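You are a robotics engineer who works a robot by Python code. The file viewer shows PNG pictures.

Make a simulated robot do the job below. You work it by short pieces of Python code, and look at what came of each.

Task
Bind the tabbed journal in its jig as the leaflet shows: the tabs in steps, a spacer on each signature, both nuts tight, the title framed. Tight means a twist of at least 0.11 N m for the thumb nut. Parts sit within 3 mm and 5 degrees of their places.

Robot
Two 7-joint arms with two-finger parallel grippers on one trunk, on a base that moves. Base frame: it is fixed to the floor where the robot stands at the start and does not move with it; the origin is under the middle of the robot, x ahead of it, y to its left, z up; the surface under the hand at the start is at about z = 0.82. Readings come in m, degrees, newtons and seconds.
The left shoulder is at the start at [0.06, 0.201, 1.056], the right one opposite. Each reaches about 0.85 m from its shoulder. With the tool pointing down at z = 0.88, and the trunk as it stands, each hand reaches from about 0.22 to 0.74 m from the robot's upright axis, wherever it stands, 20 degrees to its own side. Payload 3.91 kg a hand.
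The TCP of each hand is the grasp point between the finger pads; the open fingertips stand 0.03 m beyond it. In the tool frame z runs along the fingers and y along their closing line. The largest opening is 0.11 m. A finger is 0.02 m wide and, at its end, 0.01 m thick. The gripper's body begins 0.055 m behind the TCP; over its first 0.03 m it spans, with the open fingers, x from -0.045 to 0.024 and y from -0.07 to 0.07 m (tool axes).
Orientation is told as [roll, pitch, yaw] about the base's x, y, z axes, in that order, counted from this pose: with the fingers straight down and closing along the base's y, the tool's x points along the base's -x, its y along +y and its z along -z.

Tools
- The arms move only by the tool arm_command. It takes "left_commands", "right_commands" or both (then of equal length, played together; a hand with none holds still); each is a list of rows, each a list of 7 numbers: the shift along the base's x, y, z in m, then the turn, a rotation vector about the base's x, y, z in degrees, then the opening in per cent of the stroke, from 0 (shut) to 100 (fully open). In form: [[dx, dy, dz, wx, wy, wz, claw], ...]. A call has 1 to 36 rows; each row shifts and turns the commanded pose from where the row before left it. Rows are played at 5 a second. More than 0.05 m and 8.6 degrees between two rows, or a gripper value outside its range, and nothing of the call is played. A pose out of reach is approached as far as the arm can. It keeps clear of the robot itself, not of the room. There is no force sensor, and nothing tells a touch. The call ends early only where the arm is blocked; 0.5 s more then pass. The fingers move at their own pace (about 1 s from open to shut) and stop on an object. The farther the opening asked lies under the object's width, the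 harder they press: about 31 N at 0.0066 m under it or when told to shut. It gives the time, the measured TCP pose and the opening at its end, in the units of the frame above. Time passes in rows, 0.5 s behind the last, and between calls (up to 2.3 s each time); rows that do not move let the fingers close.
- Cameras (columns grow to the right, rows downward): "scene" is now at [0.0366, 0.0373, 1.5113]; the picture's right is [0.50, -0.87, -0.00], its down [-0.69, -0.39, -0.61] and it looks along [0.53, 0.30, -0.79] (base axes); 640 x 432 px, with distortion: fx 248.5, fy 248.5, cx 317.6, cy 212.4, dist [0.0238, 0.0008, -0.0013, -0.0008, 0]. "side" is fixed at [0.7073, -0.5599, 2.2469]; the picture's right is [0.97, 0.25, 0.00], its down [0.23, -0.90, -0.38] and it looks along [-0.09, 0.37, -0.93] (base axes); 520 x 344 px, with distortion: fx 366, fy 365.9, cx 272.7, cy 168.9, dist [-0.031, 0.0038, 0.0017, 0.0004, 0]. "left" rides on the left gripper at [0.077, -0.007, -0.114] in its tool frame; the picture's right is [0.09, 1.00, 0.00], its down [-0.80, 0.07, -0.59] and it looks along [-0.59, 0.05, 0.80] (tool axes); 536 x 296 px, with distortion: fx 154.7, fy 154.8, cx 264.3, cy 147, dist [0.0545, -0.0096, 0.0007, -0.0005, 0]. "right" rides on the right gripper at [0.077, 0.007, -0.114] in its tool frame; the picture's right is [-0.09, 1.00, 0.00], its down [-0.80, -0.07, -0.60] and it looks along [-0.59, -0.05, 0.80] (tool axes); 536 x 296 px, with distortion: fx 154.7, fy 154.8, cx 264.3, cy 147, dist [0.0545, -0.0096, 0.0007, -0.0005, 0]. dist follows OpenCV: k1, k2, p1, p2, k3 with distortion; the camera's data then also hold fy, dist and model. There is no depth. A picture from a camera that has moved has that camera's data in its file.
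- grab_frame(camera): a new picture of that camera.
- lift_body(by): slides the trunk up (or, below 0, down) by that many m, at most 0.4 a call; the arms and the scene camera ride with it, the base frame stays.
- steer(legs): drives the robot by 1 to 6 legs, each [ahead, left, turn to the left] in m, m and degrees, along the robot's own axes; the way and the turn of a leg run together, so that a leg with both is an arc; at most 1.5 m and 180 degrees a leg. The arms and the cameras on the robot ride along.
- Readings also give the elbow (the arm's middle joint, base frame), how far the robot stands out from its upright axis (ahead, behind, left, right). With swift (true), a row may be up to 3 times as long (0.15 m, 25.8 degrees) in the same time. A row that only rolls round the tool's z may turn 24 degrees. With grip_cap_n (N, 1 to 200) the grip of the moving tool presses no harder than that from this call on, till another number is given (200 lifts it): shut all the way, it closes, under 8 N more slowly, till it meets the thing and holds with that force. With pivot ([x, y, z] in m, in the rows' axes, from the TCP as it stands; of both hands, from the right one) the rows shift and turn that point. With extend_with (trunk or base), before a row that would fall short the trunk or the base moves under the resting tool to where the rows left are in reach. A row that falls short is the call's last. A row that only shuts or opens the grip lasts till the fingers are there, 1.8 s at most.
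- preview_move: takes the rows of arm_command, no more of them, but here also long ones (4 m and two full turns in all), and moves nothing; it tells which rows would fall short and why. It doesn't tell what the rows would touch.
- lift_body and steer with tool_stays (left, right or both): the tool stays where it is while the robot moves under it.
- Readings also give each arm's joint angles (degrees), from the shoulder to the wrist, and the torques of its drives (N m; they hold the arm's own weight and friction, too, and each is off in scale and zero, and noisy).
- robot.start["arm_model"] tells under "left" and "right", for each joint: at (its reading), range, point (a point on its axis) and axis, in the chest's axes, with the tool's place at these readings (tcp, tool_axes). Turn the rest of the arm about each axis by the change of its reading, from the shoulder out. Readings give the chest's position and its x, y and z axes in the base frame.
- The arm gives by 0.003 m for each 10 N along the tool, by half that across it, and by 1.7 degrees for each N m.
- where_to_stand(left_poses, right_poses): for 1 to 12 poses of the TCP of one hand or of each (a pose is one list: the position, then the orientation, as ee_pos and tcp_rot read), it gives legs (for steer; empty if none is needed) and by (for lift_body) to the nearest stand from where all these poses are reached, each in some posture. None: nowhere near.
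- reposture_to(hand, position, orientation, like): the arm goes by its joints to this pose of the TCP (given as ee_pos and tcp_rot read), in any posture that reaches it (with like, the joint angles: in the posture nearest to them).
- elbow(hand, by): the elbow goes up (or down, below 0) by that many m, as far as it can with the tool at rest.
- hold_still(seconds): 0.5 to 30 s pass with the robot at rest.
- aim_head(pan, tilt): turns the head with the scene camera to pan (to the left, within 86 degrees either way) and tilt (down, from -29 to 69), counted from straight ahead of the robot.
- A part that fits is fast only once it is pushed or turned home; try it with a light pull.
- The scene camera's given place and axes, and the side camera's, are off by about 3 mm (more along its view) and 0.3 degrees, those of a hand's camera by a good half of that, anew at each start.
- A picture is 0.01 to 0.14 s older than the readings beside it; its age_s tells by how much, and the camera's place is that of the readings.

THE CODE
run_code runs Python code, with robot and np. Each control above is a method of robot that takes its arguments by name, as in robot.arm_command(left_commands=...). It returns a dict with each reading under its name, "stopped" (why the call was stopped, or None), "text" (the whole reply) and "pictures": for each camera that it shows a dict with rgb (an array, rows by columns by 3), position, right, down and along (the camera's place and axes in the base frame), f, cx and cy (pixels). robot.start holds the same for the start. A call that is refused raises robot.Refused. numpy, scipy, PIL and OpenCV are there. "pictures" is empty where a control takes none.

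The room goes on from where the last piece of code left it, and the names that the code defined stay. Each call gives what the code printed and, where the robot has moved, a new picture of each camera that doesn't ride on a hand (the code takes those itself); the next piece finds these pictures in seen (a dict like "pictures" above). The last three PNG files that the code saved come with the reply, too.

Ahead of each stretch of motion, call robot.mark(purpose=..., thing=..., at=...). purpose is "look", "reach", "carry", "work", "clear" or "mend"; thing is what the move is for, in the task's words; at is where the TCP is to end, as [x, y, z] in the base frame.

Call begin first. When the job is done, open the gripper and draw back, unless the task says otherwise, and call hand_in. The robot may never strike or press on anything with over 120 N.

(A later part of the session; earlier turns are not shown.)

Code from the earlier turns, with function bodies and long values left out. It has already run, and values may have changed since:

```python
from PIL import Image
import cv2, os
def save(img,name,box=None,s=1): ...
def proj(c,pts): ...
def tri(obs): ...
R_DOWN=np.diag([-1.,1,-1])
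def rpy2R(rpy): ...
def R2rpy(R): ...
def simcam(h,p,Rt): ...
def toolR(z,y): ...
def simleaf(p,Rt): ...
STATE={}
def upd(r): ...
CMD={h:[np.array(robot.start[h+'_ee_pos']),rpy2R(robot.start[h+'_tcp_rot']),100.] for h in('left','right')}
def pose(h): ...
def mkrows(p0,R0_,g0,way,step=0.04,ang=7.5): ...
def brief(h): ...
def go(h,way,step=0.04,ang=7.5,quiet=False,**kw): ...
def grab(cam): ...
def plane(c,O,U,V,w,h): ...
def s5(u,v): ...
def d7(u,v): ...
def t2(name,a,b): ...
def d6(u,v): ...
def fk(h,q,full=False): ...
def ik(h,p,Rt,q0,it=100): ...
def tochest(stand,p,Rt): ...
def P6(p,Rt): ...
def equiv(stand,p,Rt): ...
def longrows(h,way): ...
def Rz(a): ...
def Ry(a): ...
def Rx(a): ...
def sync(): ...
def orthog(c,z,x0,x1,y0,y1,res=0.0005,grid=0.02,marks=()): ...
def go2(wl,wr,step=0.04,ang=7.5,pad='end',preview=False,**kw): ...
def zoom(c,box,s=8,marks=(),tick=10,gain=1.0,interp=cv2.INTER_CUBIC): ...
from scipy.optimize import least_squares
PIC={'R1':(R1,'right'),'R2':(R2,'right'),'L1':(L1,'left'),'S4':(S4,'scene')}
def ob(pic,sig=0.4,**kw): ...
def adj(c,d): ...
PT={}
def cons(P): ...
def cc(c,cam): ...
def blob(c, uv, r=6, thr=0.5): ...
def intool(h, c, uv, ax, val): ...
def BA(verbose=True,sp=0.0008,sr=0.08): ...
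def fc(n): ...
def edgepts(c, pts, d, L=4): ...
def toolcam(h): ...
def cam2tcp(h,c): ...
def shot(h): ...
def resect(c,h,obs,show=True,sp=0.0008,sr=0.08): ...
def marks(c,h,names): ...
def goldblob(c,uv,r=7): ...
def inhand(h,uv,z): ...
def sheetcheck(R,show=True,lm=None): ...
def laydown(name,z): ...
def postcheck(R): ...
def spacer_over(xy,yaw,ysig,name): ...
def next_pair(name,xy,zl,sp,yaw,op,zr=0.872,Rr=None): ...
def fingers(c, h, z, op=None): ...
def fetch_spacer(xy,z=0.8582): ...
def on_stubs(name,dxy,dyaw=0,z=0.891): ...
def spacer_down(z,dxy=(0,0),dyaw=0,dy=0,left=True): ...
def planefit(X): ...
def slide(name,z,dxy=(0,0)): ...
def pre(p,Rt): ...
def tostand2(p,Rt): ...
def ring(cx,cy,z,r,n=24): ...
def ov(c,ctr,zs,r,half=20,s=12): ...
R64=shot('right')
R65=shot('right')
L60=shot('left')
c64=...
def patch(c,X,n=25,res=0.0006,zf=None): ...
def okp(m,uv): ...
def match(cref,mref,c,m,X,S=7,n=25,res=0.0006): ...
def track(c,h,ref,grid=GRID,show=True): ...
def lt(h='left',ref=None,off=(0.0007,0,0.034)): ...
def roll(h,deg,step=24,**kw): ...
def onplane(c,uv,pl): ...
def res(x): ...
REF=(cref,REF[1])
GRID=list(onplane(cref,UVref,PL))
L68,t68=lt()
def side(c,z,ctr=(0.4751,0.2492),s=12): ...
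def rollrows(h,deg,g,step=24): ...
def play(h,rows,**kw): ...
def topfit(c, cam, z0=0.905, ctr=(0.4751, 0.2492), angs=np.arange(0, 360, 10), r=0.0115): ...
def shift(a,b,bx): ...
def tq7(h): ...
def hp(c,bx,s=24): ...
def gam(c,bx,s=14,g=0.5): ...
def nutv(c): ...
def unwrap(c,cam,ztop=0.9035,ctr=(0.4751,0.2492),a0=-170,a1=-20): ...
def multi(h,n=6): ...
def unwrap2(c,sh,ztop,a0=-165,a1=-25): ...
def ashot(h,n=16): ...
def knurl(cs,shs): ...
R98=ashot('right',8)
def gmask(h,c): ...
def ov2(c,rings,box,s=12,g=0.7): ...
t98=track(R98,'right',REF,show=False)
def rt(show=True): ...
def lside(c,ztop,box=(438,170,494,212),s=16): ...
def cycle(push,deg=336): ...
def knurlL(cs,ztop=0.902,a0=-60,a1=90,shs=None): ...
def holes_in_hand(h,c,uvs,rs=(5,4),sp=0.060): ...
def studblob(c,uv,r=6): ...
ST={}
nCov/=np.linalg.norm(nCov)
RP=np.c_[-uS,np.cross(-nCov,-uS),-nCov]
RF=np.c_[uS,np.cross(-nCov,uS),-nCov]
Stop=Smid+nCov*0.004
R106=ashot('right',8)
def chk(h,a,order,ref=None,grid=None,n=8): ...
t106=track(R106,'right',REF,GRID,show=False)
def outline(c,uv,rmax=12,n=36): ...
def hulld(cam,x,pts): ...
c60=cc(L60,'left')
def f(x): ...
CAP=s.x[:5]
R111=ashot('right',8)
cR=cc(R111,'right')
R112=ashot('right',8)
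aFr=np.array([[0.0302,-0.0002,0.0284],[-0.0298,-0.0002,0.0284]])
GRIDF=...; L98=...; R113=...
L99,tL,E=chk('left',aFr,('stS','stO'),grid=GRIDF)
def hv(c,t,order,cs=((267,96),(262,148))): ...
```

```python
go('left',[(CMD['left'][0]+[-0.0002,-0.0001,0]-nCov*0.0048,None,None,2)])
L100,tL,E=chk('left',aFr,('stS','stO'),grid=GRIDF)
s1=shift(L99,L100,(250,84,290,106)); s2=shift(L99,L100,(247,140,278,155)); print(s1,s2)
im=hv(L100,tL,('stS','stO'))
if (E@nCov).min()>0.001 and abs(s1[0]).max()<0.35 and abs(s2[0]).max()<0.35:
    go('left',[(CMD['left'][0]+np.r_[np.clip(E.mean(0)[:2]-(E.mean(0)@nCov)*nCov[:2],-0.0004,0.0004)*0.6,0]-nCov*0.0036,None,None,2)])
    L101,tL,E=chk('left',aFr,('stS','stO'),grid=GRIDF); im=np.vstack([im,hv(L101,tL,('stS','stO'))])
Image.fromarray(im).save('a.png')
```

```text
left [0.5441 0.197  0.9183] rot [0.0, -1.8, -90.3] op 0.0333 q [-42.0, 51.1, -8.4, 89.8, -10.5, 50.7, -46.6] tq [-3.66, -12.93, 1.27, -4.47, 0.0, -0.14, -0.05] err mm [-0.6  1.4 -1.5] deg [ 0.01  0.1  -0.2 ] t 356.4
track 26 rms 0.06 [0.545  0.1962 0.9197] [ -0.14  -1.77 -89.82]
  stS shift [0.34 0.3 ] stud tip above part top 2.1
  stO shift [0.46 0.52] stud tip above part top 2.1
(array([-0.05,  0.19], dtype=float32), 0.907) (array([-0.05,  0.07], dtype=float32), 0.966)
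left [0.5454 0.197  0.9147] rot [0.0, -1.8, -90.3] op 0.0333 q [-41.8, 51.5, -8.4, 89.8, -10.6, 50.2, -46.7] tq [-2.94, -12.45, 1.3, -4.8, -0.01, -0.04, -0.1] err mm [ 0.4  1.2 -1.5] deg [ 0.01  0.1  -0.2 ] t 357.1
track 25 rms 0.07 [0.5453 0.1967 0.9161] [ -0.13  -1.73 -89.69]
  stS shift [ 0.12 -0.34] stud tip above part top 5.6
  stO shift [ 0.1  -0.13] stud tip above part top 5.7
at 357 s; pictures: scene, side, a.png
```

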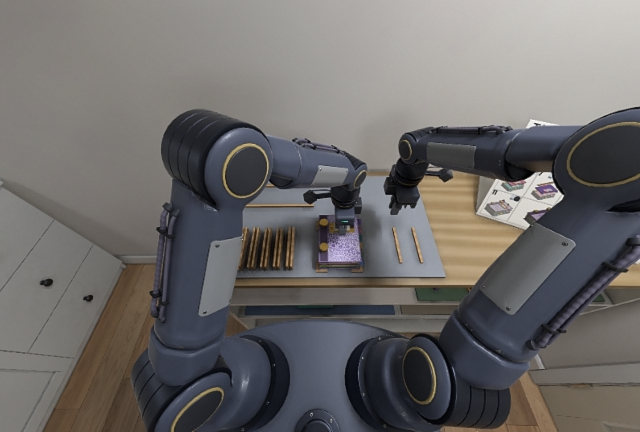

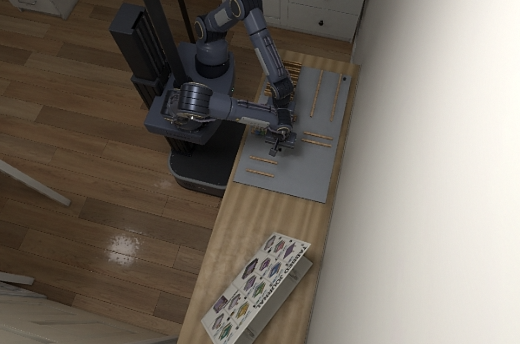

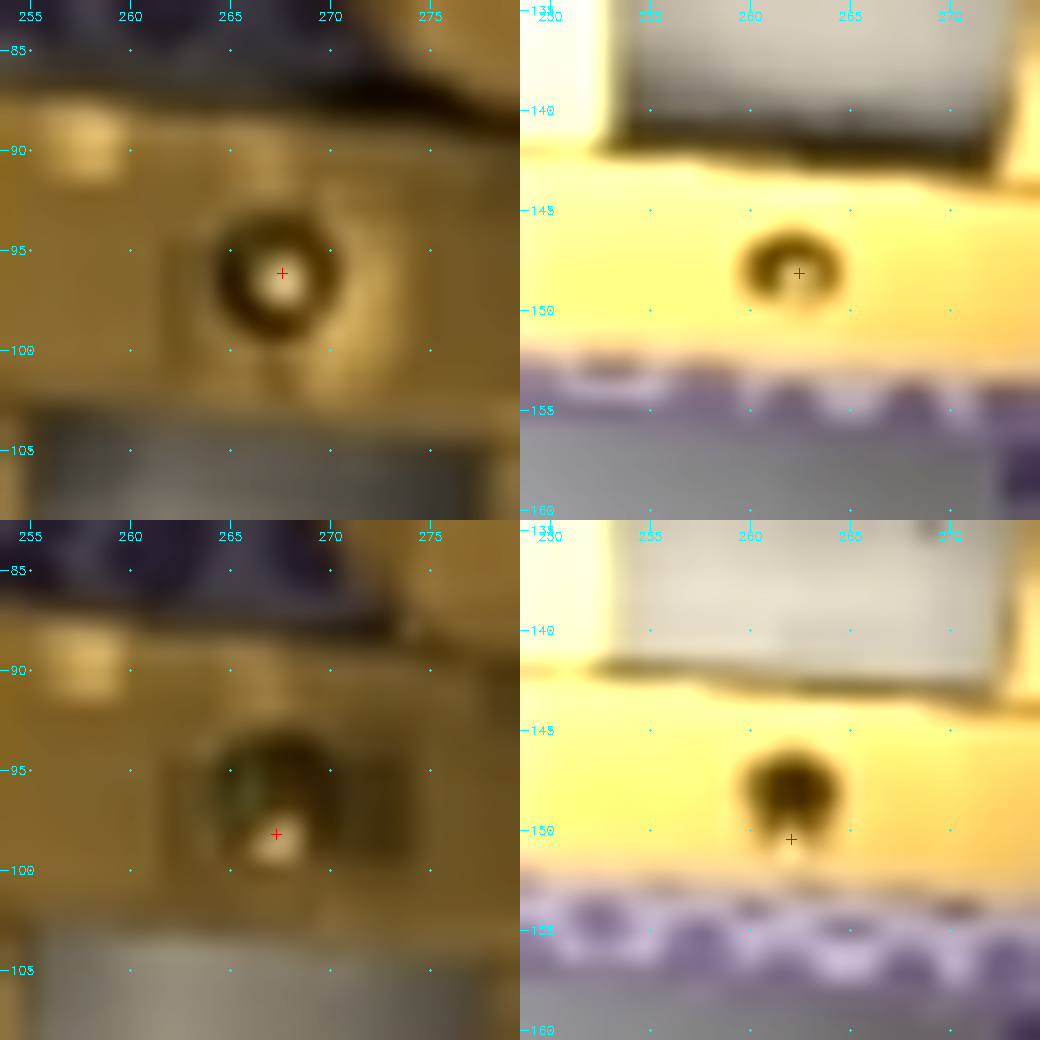

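```python
robot.mark(purpose="clear",thing="title frame",at=[0.56,0.24,0.955])
go('left',[(None,None,38,1),(CMD['left'][0]+nCov*0.024,None,None,1),([0.555,0.235,0.957],Rz(-83)@R_DOWN,34,1)])
L102=ashot('left',8); save(L102,'b.png',s=2)
print(PT['nutL'],PT['capL'])
sc=grab('side'); sn=grab('scene')
ims=[]
for c,t in((R65,cc(R65,'right')),(R64,c64)):
    print(proj(t,PT['capL']))
print([ (n,proj(fc(n),PT['capL'])[0].round(0).tolist()) for n in PIC if 'capL' in PIC[n][2]] if len(PIC[list(PIC)[0]])>2 else list(PIC))
Image.fromarray(np.hstack([zoom(R64,(385,165,435,200),14,gain=1.3,marks=proj(c64,PT['capL'])),zoom(L102,(240,85,290,155),7,gain=1.2)[:490].repeat(1,0)])).save('a.png')
```

```text
left [0.5552 0.2376 0.9555] rot [0.0, 0.0, -83.2] op 0.0422 q [-41.2, 45.2, -11.1, 90.4, -10.8, 56.4, -43.6] tq [-3.64, -11.2, 1.64, -5.12, 0.08, 0.0, -0.05] err mm [ 0.2  2.6 -1.5] deg [ 0.   0.  -0.2] t 359.5
[0.7839 0.3894 0.8413] [0.7734 0.5174 0.8388]
[[399.5431 205.7641]]
[[411.225  184.8268]]
['R1', 'R2', 'L1', 'S4', 'R3', 'L2', 'R6', 'R11', 'L9', 'R15', 'R38', 'R40', 'R41', 'L33', 'S6', 'R25', 'L6', 'R51', 'R52', 'L34', 'L40', 'R53']
at 360 s; pictures: scene, side, b.png, a.png
```

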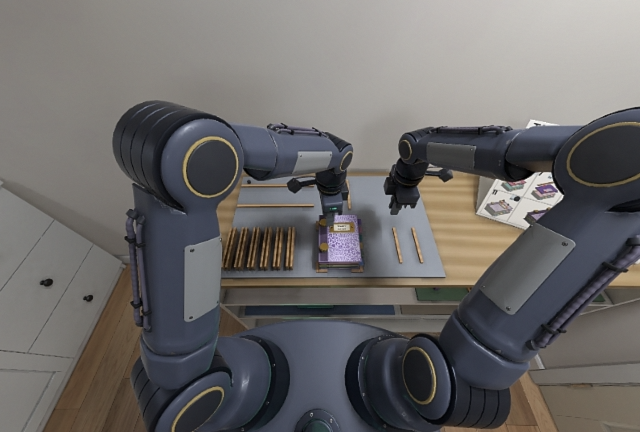

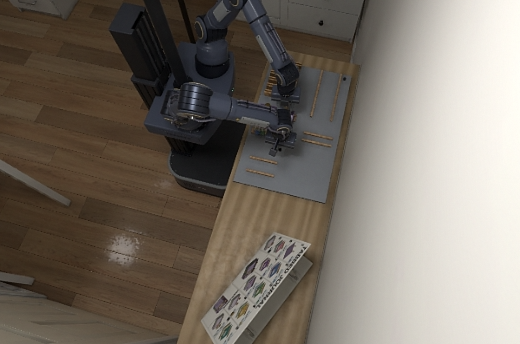

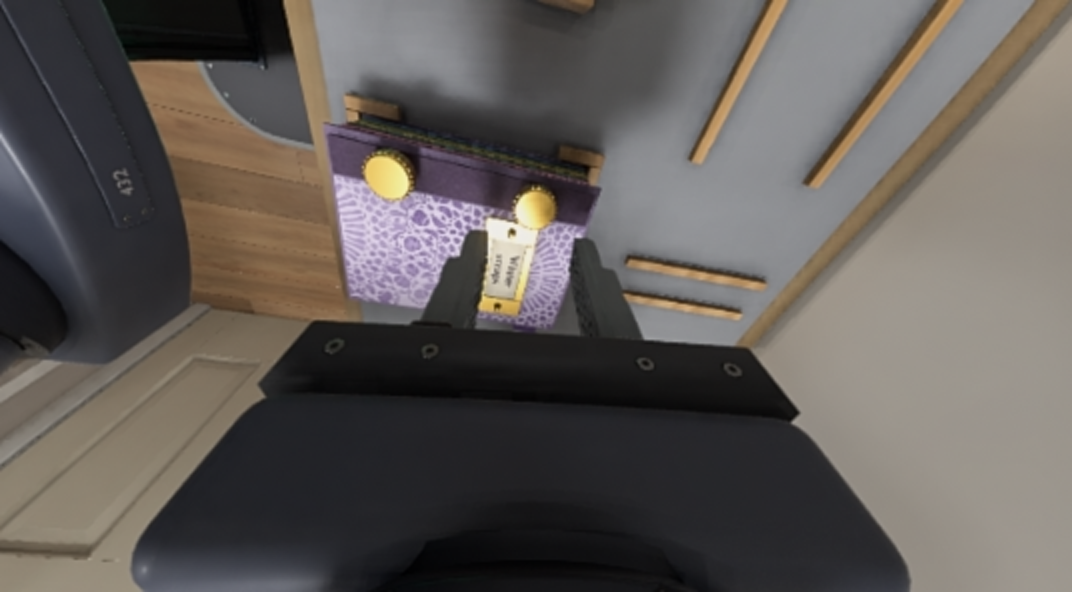

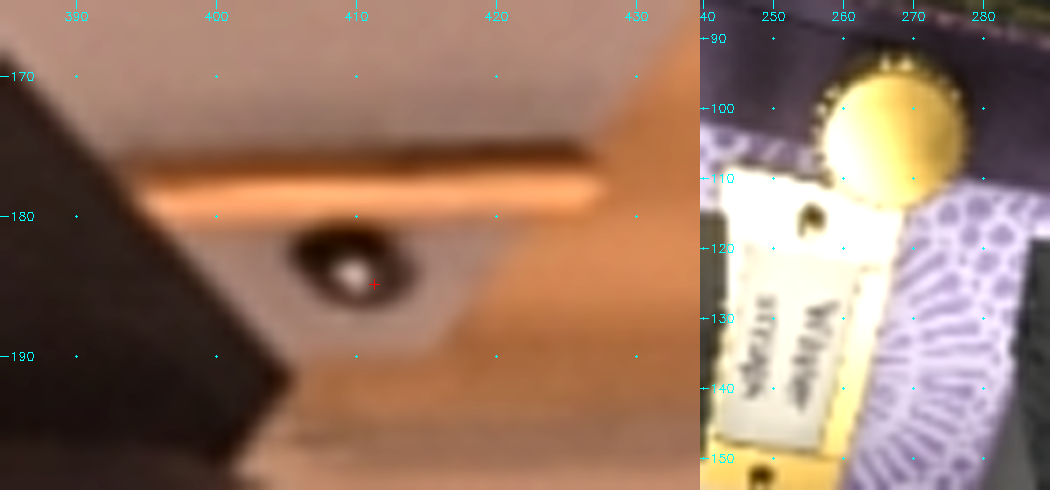

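```python
tc=toolcam('right')
def capfit(h,c,ztop,uv=(263.6,124.5)):
    tc=toolcam(h); pts=outline(c,uv,9,48); pts=np.array([q for q in pts if q[1]>uv[1]+2.5])
    s=least_squares(lambda x:hulld(tc,[x[0],x[1],ztop+0.0005,ztop+0.0074,0.0064],pts),[0.0001,0.0001],jac=lambda x:np.array([(hulld(tc,[x[0]+dx,x[1]+dy,ztop+0.0005,ztop+0.0074,0.0064],pts)-hulld(tc,[x[0],x[1],ztop+0.0005,ztop+0.0074,0.0064],pts))/2e-5 for dx,dy in((2e-5,0),(0,2e-5))]).T,x_scale=0.001,loss='soft_l1',f_scale=0.2)
    print('cap in hand',s.x.round(4),np.abs(s.fun).mean().round(2)); return s.x
x112=capfit('right',R112,0.0232); x113=capfit('right',R113,0.0232)
Image.fromarray(np.hstack([ov2(tc|{'rgb':c['rgb']},[(x113,0.0237,0.0064),(x113,0.0306,0.0064)],(248,110,280,138),20,g=0.6) for c in(R112,R113)])).save('a.png')
CB=np.array([x113[0],-0.0003,0.0335])
tgt=ST['stO']+nCov*0.004+nCov*0.006-RP@CB; print(tgt)
robot.mark(purpose="carry",thing="cap",at=[float(x) for x in tgt])
wl=[([0.60,0.35,0.96],Rz(-60)@R_DOWN,30),([0.745,0.495,0.93],Rz(-8)@R_DOWN,24),([0.7729,0.5160,0.884],R_DOWN,22,2)]
offR=np.array([0.0005,0.0019,0.0007])
wr=[(None,None,None,2),(tgt+offR+nCov*0.016,RP,None,5),(tgt+offR,None,None,2)]
go2(wl,wr)
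L103=ashot('left',10); cL=cc(L103,'left')
R114,tR,E=chk('right',CB[None],('stO',),grid=GRIDF)
Image.fromarray(ov2(cL,[(PT['capL'],0.839,0.0064),(PT['capL'],0.8316,0.0064)],(235,85,295,135),16,g=0.6)).save('b.png'); save(R114,'c.png',s=2)
```

```text
cap in hand [ 0.0003 -0.0009] 0.45
cap in hand [-0.0002 -0.0003] 0.13
[0.5449 0.1671 0.9338]
left [0.7724 0.5162 0.8836] rot [-0.3, 0.0, -0.5] op 0.0245 q [-7.1, 66.3, -29.0, 44.7, 7.1, 70.0, -7.6] tq [-5.35, -17.03, -0.93, -5.71, 0.03, -0.03, -0.06] err mm [-0.5  0.2 -0.4] deg [-0.3  0.  -0.5] t 363.3
right [0.5458 0.1673 0.9345] rot [-0.1, 1.7, 90.3] op 0.0118 q [-12.4, 34.4, 8.6, 105.2, -32.2, 53.0, -48.1] tq [-4.75, -12.15, 2.63, -4.74, -0.03, 0.05, 0.04] err mm [ 0.4 -1.7  0. ] deg [0.11 0.   0.  ] t 363.3
track 26 rms 0.08 [0.5463 0.1659 0.9339] [-0.34  1.76 90.89]
  stO shift [-1.52  1.26] stud tip above part top -6.0
at 363 s; pictures: scene, side, a.png, b.png, c.png
```

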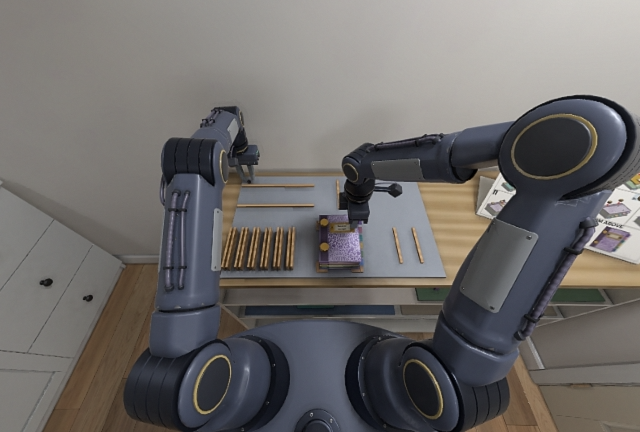

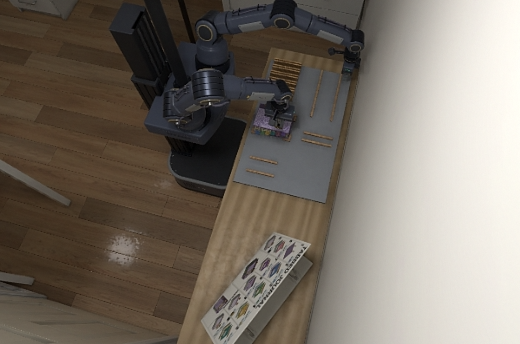

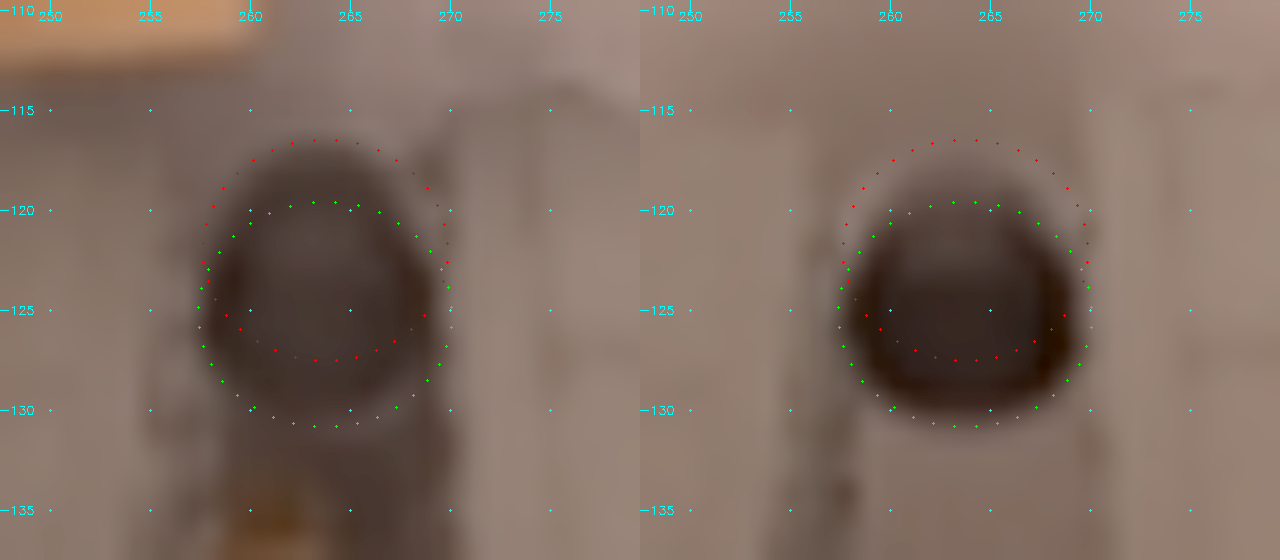

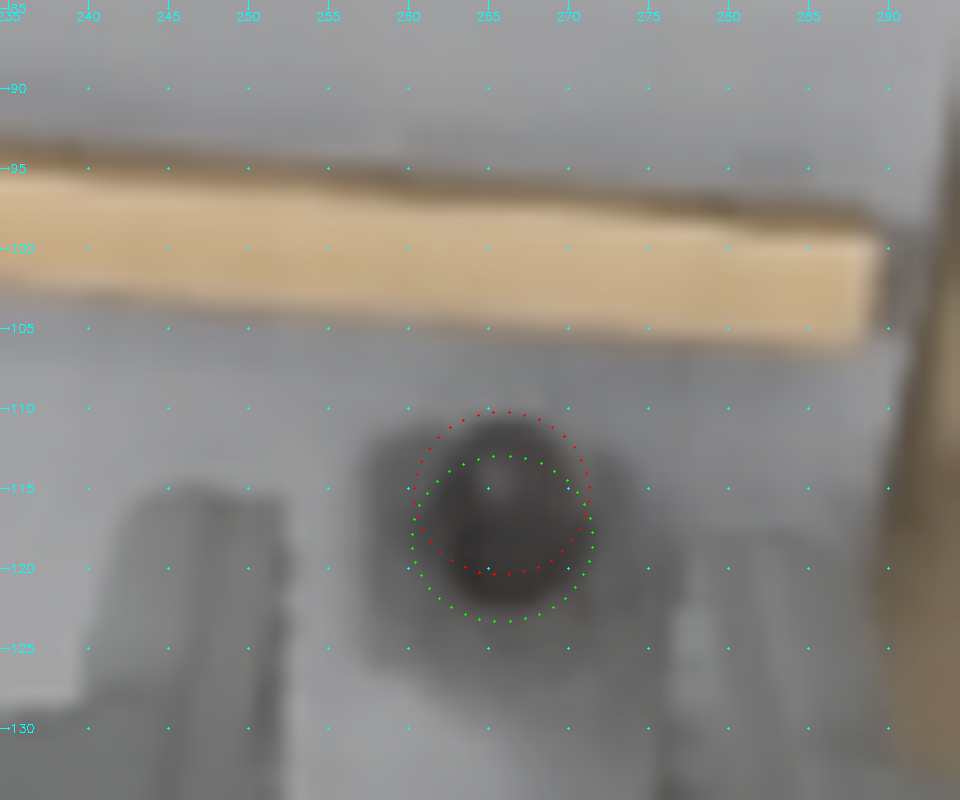

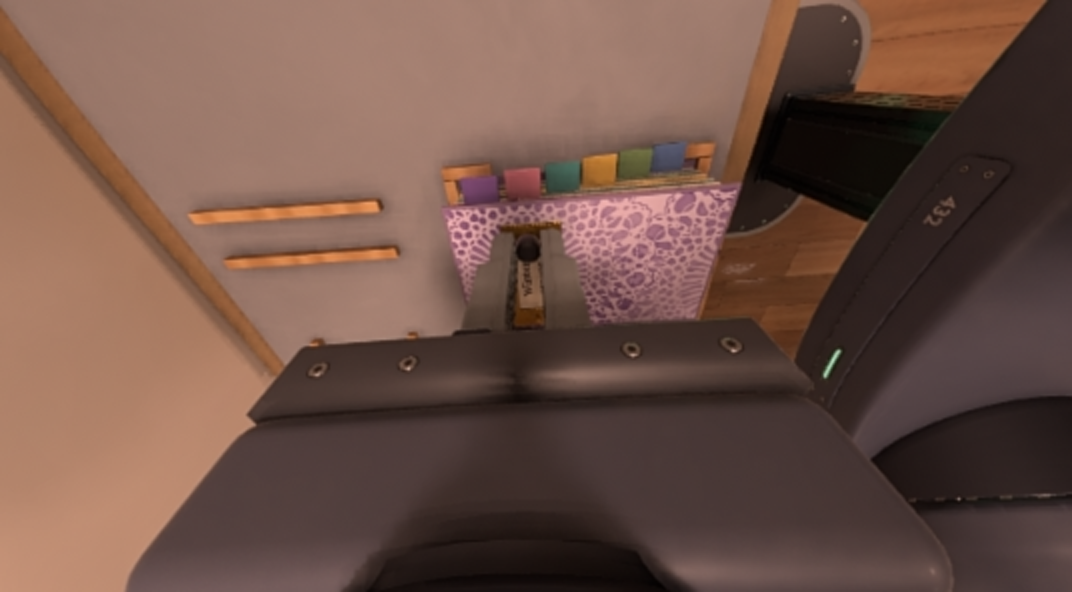

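```python
CB=np.array([-0.0004,-0.0003,0.0335])
p,Rt=cam2tcp('left',cL); d=PT['capL']-p; print(p,d)
tl=CMD['left'][0]+[d[0],d[1],d[2]+0.0234]
go2([(tl,Rz(0.4)@R_DOWN,21,3)],[(CMD['right'][0]+[-0.0013,0.0010,0]-nCov*0.0048,None,None,3)])
L104=ashot('left',10); cL=cc(L104,'left')
R115,tR,E=chk('right',CB[None],('stO',),grid=GRIDF)
Image.fromarray(np.hstack([ov2(cL,[(PT['capL'],0.839,0.006),(PT['capL'],0.8316,0.006)],(244,100,284,140),18,g=0.6),gam(R115,(244,100,284,140),18)])).save('b.png')
```

```text
[0.7728 0.516  0.8848] [ 0.0006  0.0014 -0.046 ]
left [0.7735 0.5184 0.8618] rot [-0.3, -0.4, 0.0] op 0.0241 q [-6.2, 68.0, -28.7, 45.4, 7.3, 67.2, -7.5] tq [-5.51, -17.02, -0.99, -5.38, 0.03, -0.08, -0.06] err mm [0.  1.  0.4] deg [-0.3 -0.4 -0.4] t 364.8
right [0.5435 0.1689 0.929 ] rot [-0.1, 1.7, 90.3] op 0.0118 q [-12.6, 35.0, 8.4, 105.7, -32.7, 52.1, -47.5] tq [-4.64, -12.33, 2.85, -4.53, -0.01, 0.06, 0.03] err mm [-0.7 -1.  -0.7] deg [0.11 0.   0.  ] t 364.8
track 24 rms 0.09 [0.5448 0.1672 0.928 ] [-0.31  1.74 90.87]
  stO shift [ 0.08 -0.48] stud tip above part top -0.2
at 365 s; pictures: scene, side, b.png
```

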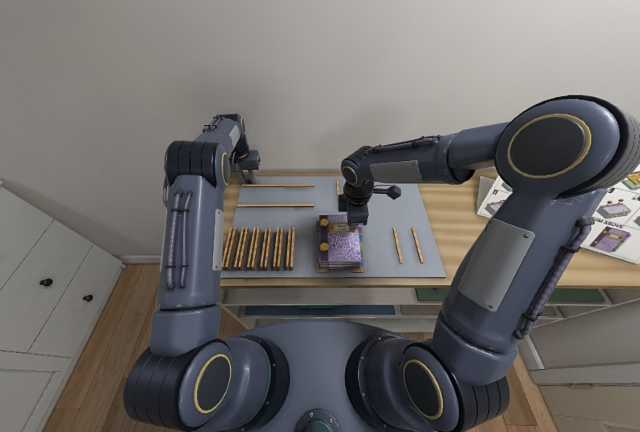

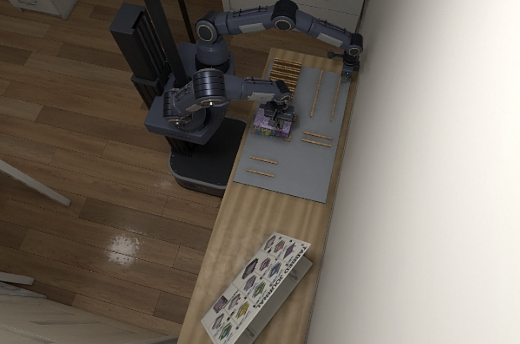

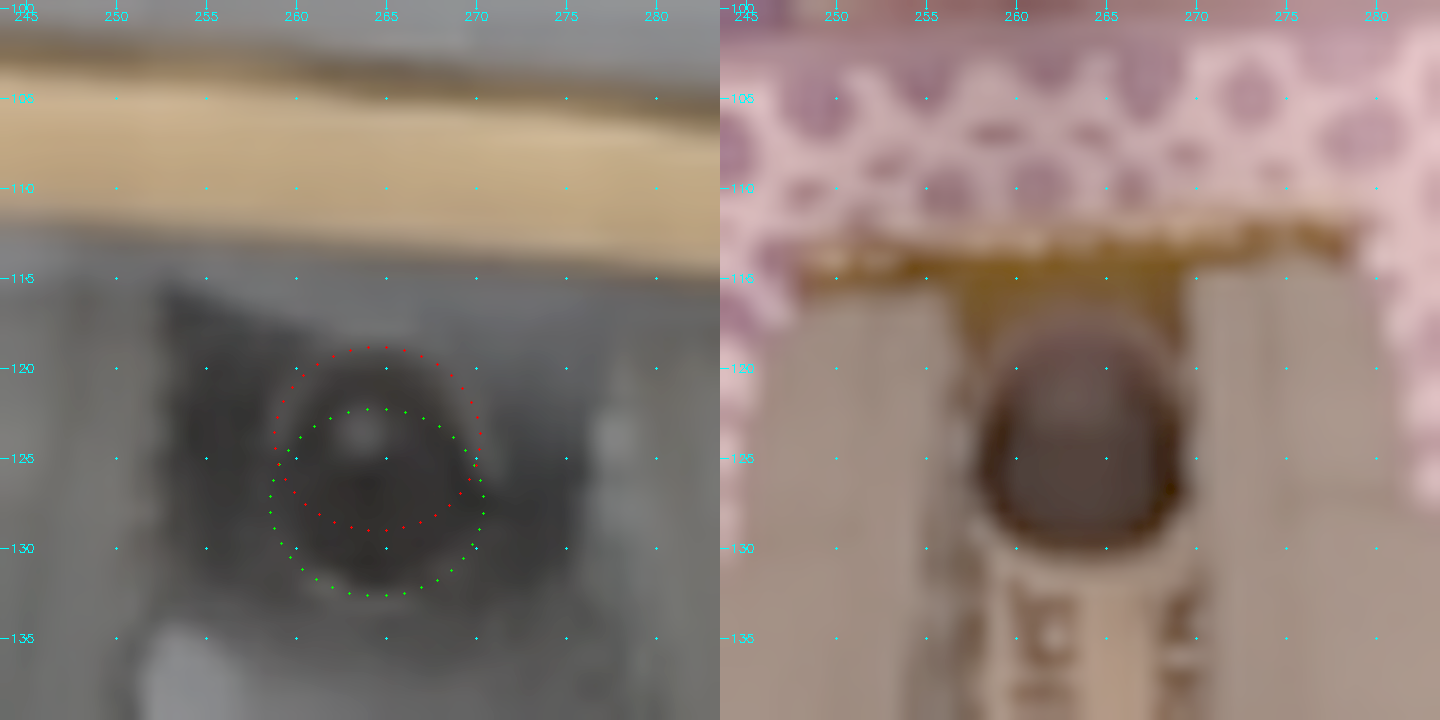

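```python
L105=ashot('left',40)
def st(c,bx,s=22,lo=None,hi=None):
    a=c.get('f32',c['rgb'].astype(np.float32))[bx[1]:bx[3],bx[0]:bx[2]].mean(2); a=cv2.resize(a,None,fx=s,fy=s,interpolation=cv2.INTER_LANCZOS4)
    lo=np.percentile(a,0.5) if lo is None else lo; hi=np.percentile(a,90) if hi is None else hi
    return (255*np.clip((a-lo)/(hi-lo),0,1)**0.8).astype(np.uint8)
Image.fromarray(np.vstack([np.hstack([st(L105,(253,114,277,138)),st(L103,(254,105,278,129)),st(R64,(398,172,422,196))]),np.hstack([st(R112,(252,112,276,136)),st(R111,(252,105,276,129)),st(R115,(252,112,276,136))])])).save('a.png')
out=[]
for n in PIC:
    try:
        c=fc(n); uv=proj(c,PT['capL'])[0]; H,W=c['rgb'].shape[:2]
        dep=(PT['capL']-c['position'])@c['along']
        if dep>0 and 10<uv[0]<W-10 and 10<uv[1]<H-10: out.append((n,uv.round(0).tolist(),round(dep,2)))
    except Exception as e: pass
print(out)
```

```text
[('R1', [467.0, 155.0], np.float64(0.38)), ('L1', [234.0, 80.0], np.float64(0.51)), ('S4', [283.0, 150.0], np.float64(1.07)), ('R3', [378.0, 145.0], np.float64(0.16)), ('L2', [229.0, 81.0], np.float64(0.45)), ('R6', [409.0, 181.0], np.float64(0.35)), ('R11', [409.0, 181.0], np.float64(0.36)), ('L9', [262.0, 149.0], np.float64(0.64)), ('R38', [409.0, 181.0], np.float64(0.35)), ('R40', [411.0, 225.0], np.float64(0.32)), ('R41', [167.0, 258.0], np.float64(0.45)), ('L33', [366.0, 43.0], np.float64(0.23)), ('S6', [248.0, 180.0], np.float64(0.9)), ('L6', [274.0, 158.0], np.float64(0.61)), ('R51', [409.0, 181.0], np.float64(0.35)), ('L34', [387.0, 31.0], np.float64(0.12)), ('L40', [378.0, 122.0], np.float64(0.18)), ('R53', [470.0, 122.0], np.float64(0.21))]
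at 365 s; pictures: a.png
```

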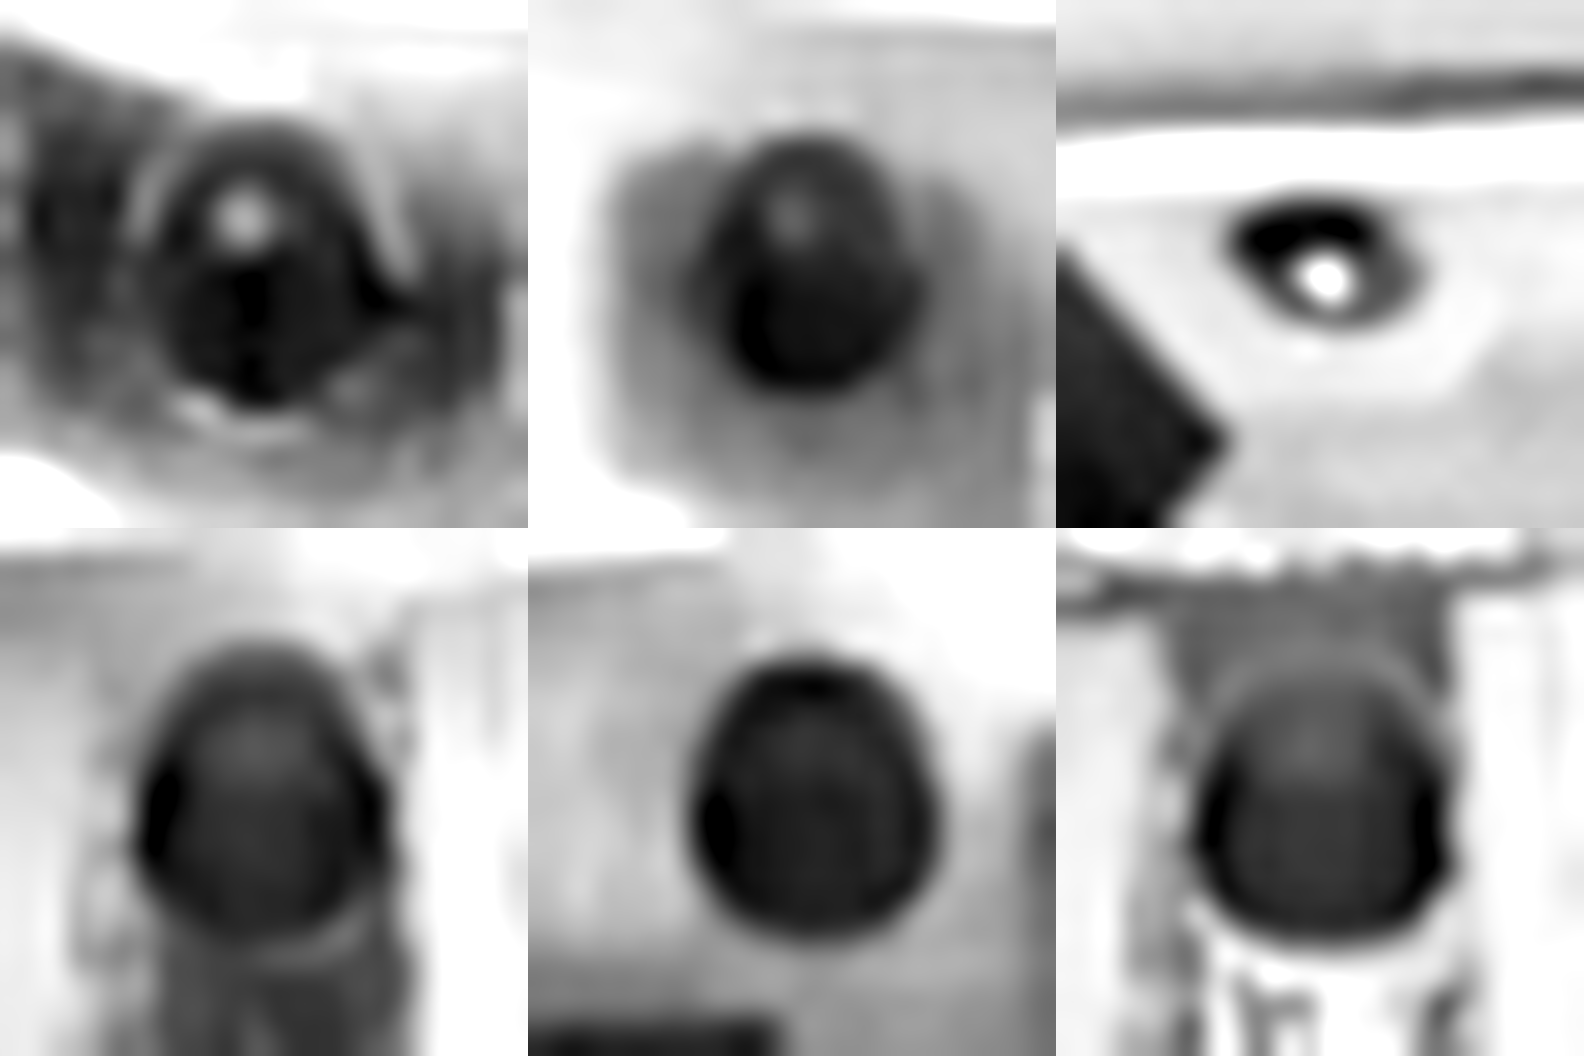

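```python
ims=[]
for n in('L34','L40','R3','L33','R53'):
    c=fc(n); uv=proj(c,PT['capL'])[0]; u,v=int(uv[0]),int(uv[1]); a=zoom(c,(u-16,v-16,u+16,v+16),11,tick=100); ims.append((255*(a/255.)**0.6).astype(np.uint8))
ims2=[]
for c,t in((R98,t98),(L60,c60),(L98,cc(L98,'left')),(R106,t106),(L68,t68)):
    uv=proj(t,[*CAP[:2],0.836])[0]; u,v=int(np.clip(uv[0],16,519)),int(np.clip(uv[1],16,279)); a=zoom(c,(u-16,v-16,u+16,v+16),11,tick=100); ims2.append((255*(a/255.)**0.6).astype(np.uint8))
Image.fromarray(np.vstack([np.hstack(ims),np.hstack(ims2)])).save('a.png')
```

```text
at 365 s; pictures: a.png
```

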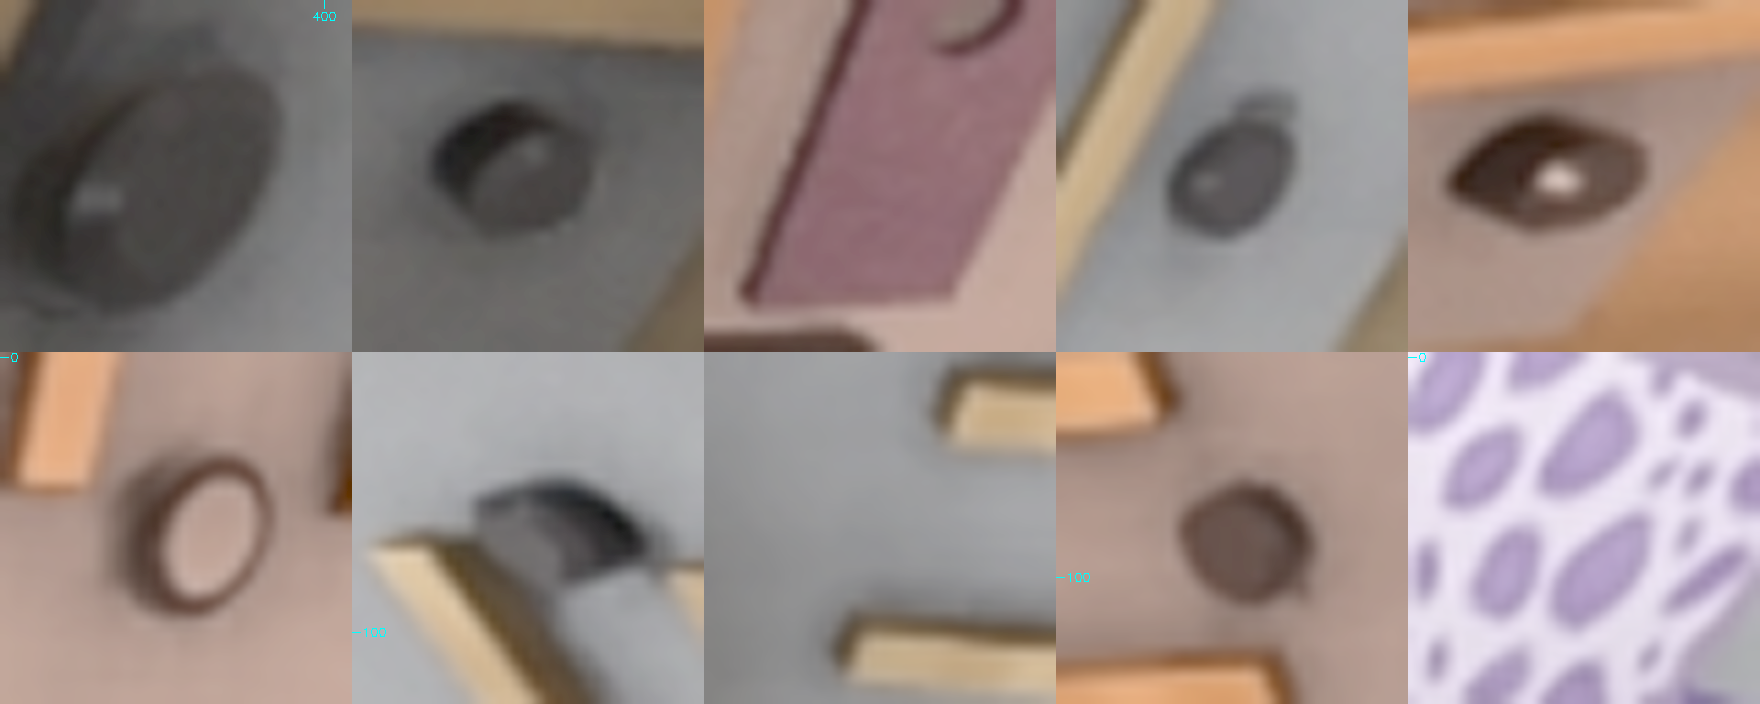

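```python
robot.mark(purpose="work",thing="cap",at=[0.545,0.167,0.922])
go2([(None,None,0,1)],[(CMD['right'][0]+[0.0001,-0.0004,0]-nCov*0.0035,None,None,2)],grip_cap_n=30)
L106=ashot('left',12)
R116,tR,E=chk('right',CB[None],('stO',),grid=GRIDF)
print(STATE['left_opening'],shift(R115,R116,(256,119,271,133)))
Image.fromarray(np.hstack([gam(R115,(244,100,284,140),14),gam(R116,(244,100,284,140),14),gam(L106,(244,100,284,140),14)])).save('b.png')
```

```text
left [0.7732 0.5192 0.8612] rot [-0.2, -0.3, 0.0] op 0.0119 q [-6.2, 67.8, -28.7, 45.7, 7.3, 67.1, -7.5] tq [-5.35, -16.89, -0.97, -5.55, 0.06, -0.05, -0.06] err mm [-0.3  1.8 -0.2] deg [-0.2 -0.3 -0.4] t 365.8
right [0.5445 0.1688 0.9264] rot [-0.1, 1.7, 90.3] op 0.0118 q [-12.5, 35.3, 8.2, 105.9, -32.9, 51.5, -47.4] tq [-4.72, -12.45, 2.56, -4.55, -0.02, 0.07, 0.01] err mm [ 0.2 -0.6  0.2] deg [0.11 0.   0.  ] t 365.8
track 22 rms 0.08 [0.5448 0.1664 0.9248] [-0.35  1.74 90.85]
  stO shift [0.06 0.3 ] stud tip above part top 3.0
0.0119 (array([0.02, 0.05], dtype=float32), 0.988)
at 366 s; pictures: scene, side, b.png
```

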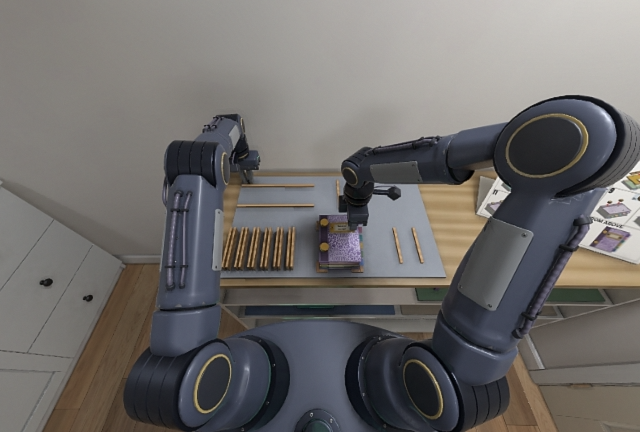

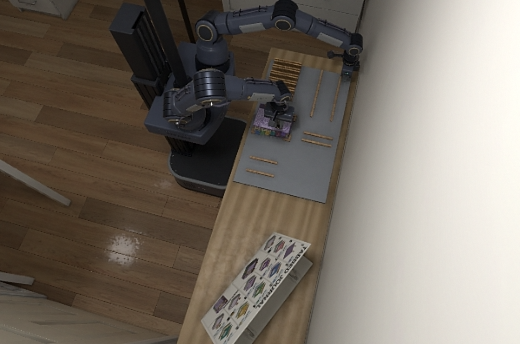

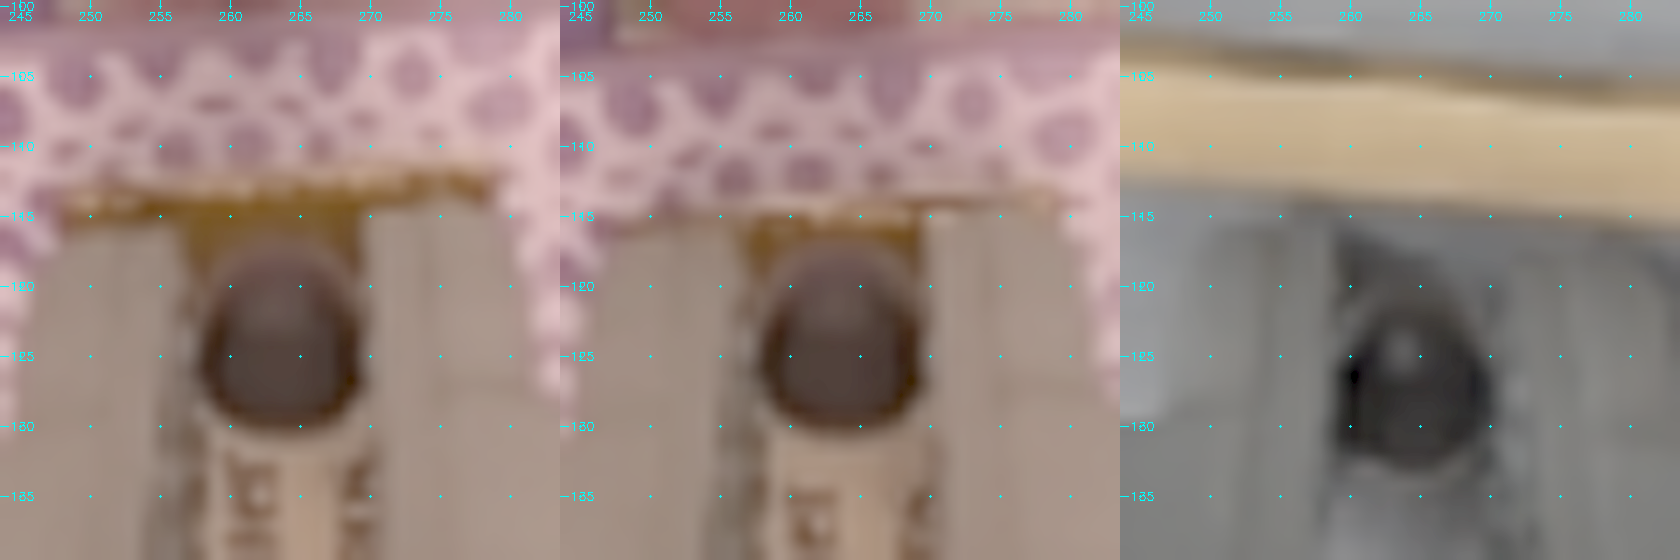

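```python
cs_=simcam('left',np.array([0.59,0.39,0.93]),Rz(-32)@R_DOWN); print(proj(cs_,[ST['stO'],ST['stS']]))
wl=[(CMD['left'][0]+[0,0,0.03],None,None,2),([0.73,0.49,0.925],Rz(-6)@R_DOWN,None,2),([0.59,0.39,0.93],Rz(-32)@R_DOWN,None)]
wr=[(CMD['right'][0]+[0,0.0002,0]-nCov*0.0050,None,None,5)]
go2(wl,wr)
R117,tR,E=chk('right',CB[None],('stO',),grid=GRIDF); print(shift(R115,R117,(256,119,271,133)))
L107=ashot('left',12); tL=track(L107,'left',REF,GRIDF); save(L107,'a.png',s=2)
uv=proj(tL,ST['stO'])[0]; bxS=(int(uv[0])-30,int(uv[1])-25,int(uv[0])+30,int(uv[1])+25); print(bxS)
Image.fromarray(np.hstack([gam(R117,(244,100,284,140),17),gam(L107,bxS,14)[:680]])).save('b.png')
```

```text
[[ 90.4482 162.471 ]
 [124.2394 144.1307]]
left [0.5905 0.3913 0.9294] rot [0.1, -0.1, -32.3] op 0.0119 q [-32.3, 40.3, -26.2, 97.1, -4.2, 49.5, -18.2] tq [-3.27, -10.01, 0.56, -4.74, 0.09, 0.0, -0.06] err mm [ 0.5  1.3 -0.6] deg [ 0.03 -0.14 -0.3 ] t 368.2
right [0.5449 0.167  0.9201] rot [0.0, 1.8, 90.3] op 0.0118 q [-12.4, 35.9, 8.0, 105.9, -33.2, 51.0, -47.3] tq [-4.9, -11.69, 2.82, -4.39, 0.04, -0.15, 0.01] err mm [ 0.6 -2.4 -1.1] deg [ 0.01  0.1  -0.  ] t 368.2
track 22 rms 0.1 [0.5442 0.1667 0.9198] [-0.14  1.88 90.74]
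  stO shift [ 0.73 -0.12] stud tip above part top 8.0
(array([0.06, 0.05], dtype=float32), 0.971)
track 21 rms 0.17 [0.5891 0.3918 0.9296] [ -0.26  -0.2  -32.04]
(62, 138, 122, 188)
at 368 s; pictures: scene, side, a.png, b.png
```

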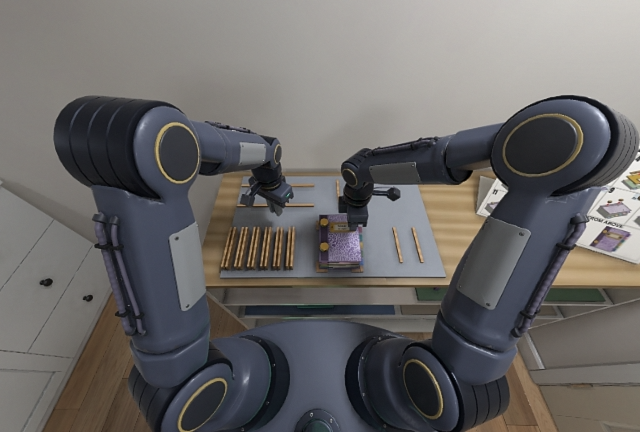

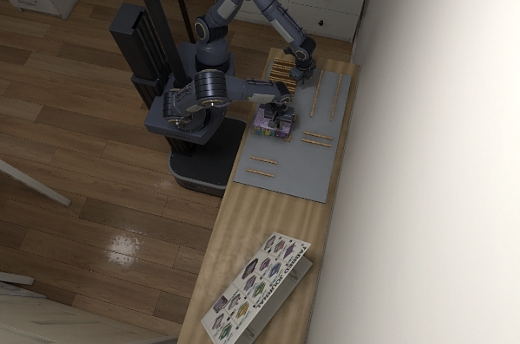

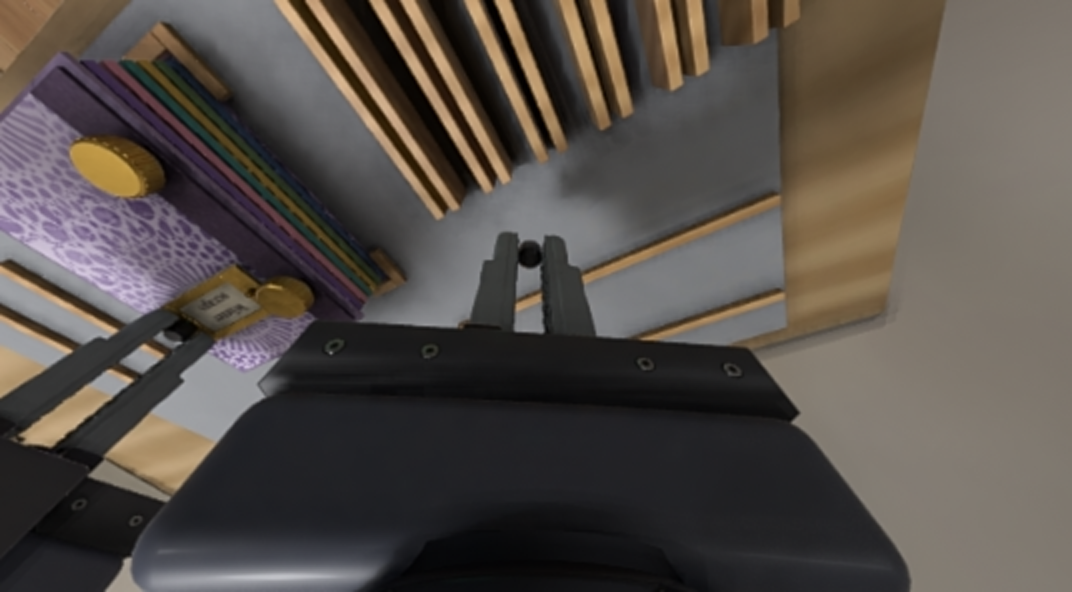

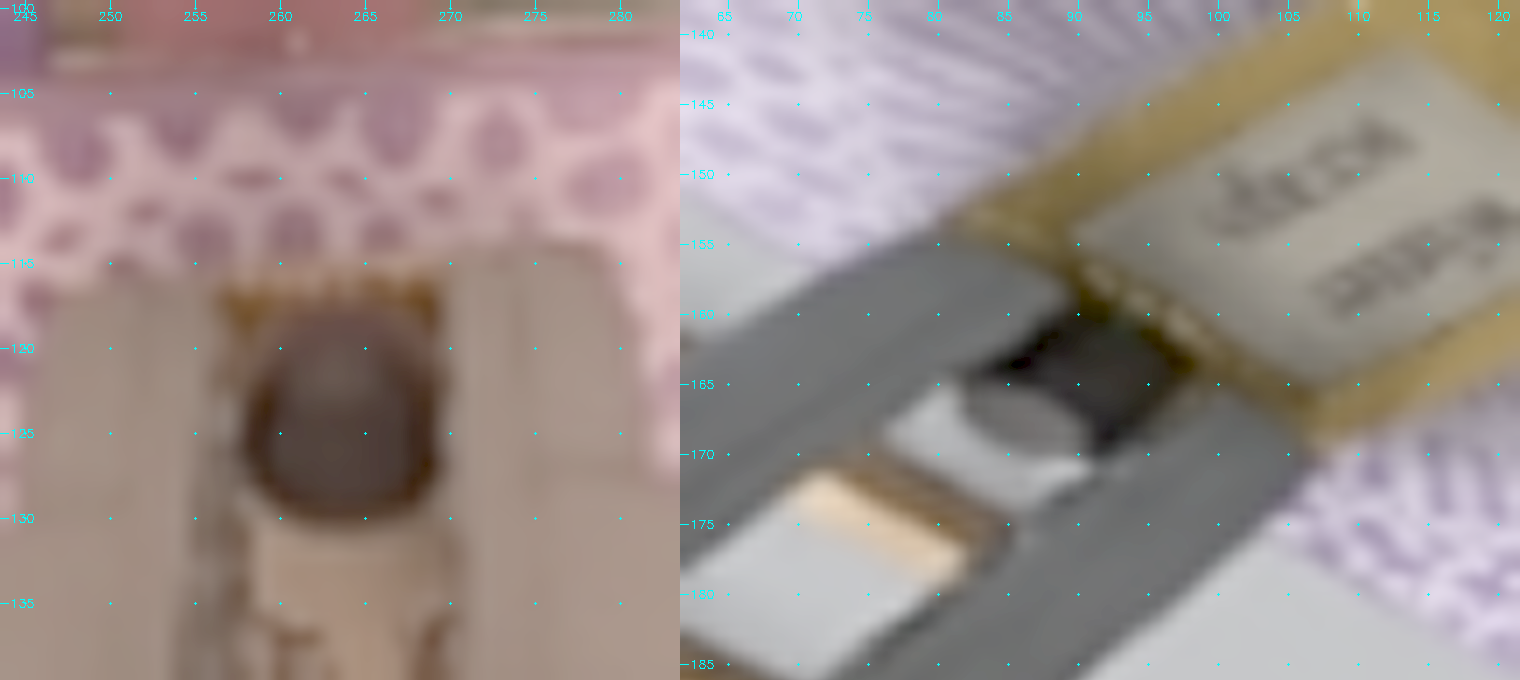

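```python
L108=ashot('left',40); O=ST['stO']; zf=O[2]-0.004+0.0024
print(zf)
Image.fromarray(ov2(tL|{'rgb':L108['rgb']},[(O,0.8966,0.0055),(O,zf,0.006)],(72,148,112,178),34,g=0.5)).save('a.png')
print(proj(tL,[[O[0],O[1],z] for z in(0.889,0.890)]))
```

```text
0.8887141892829424
[[ 93.3332 162.6914]
 [ 92.6238 163.2233]]
at 368 s; pictures: a.png
```

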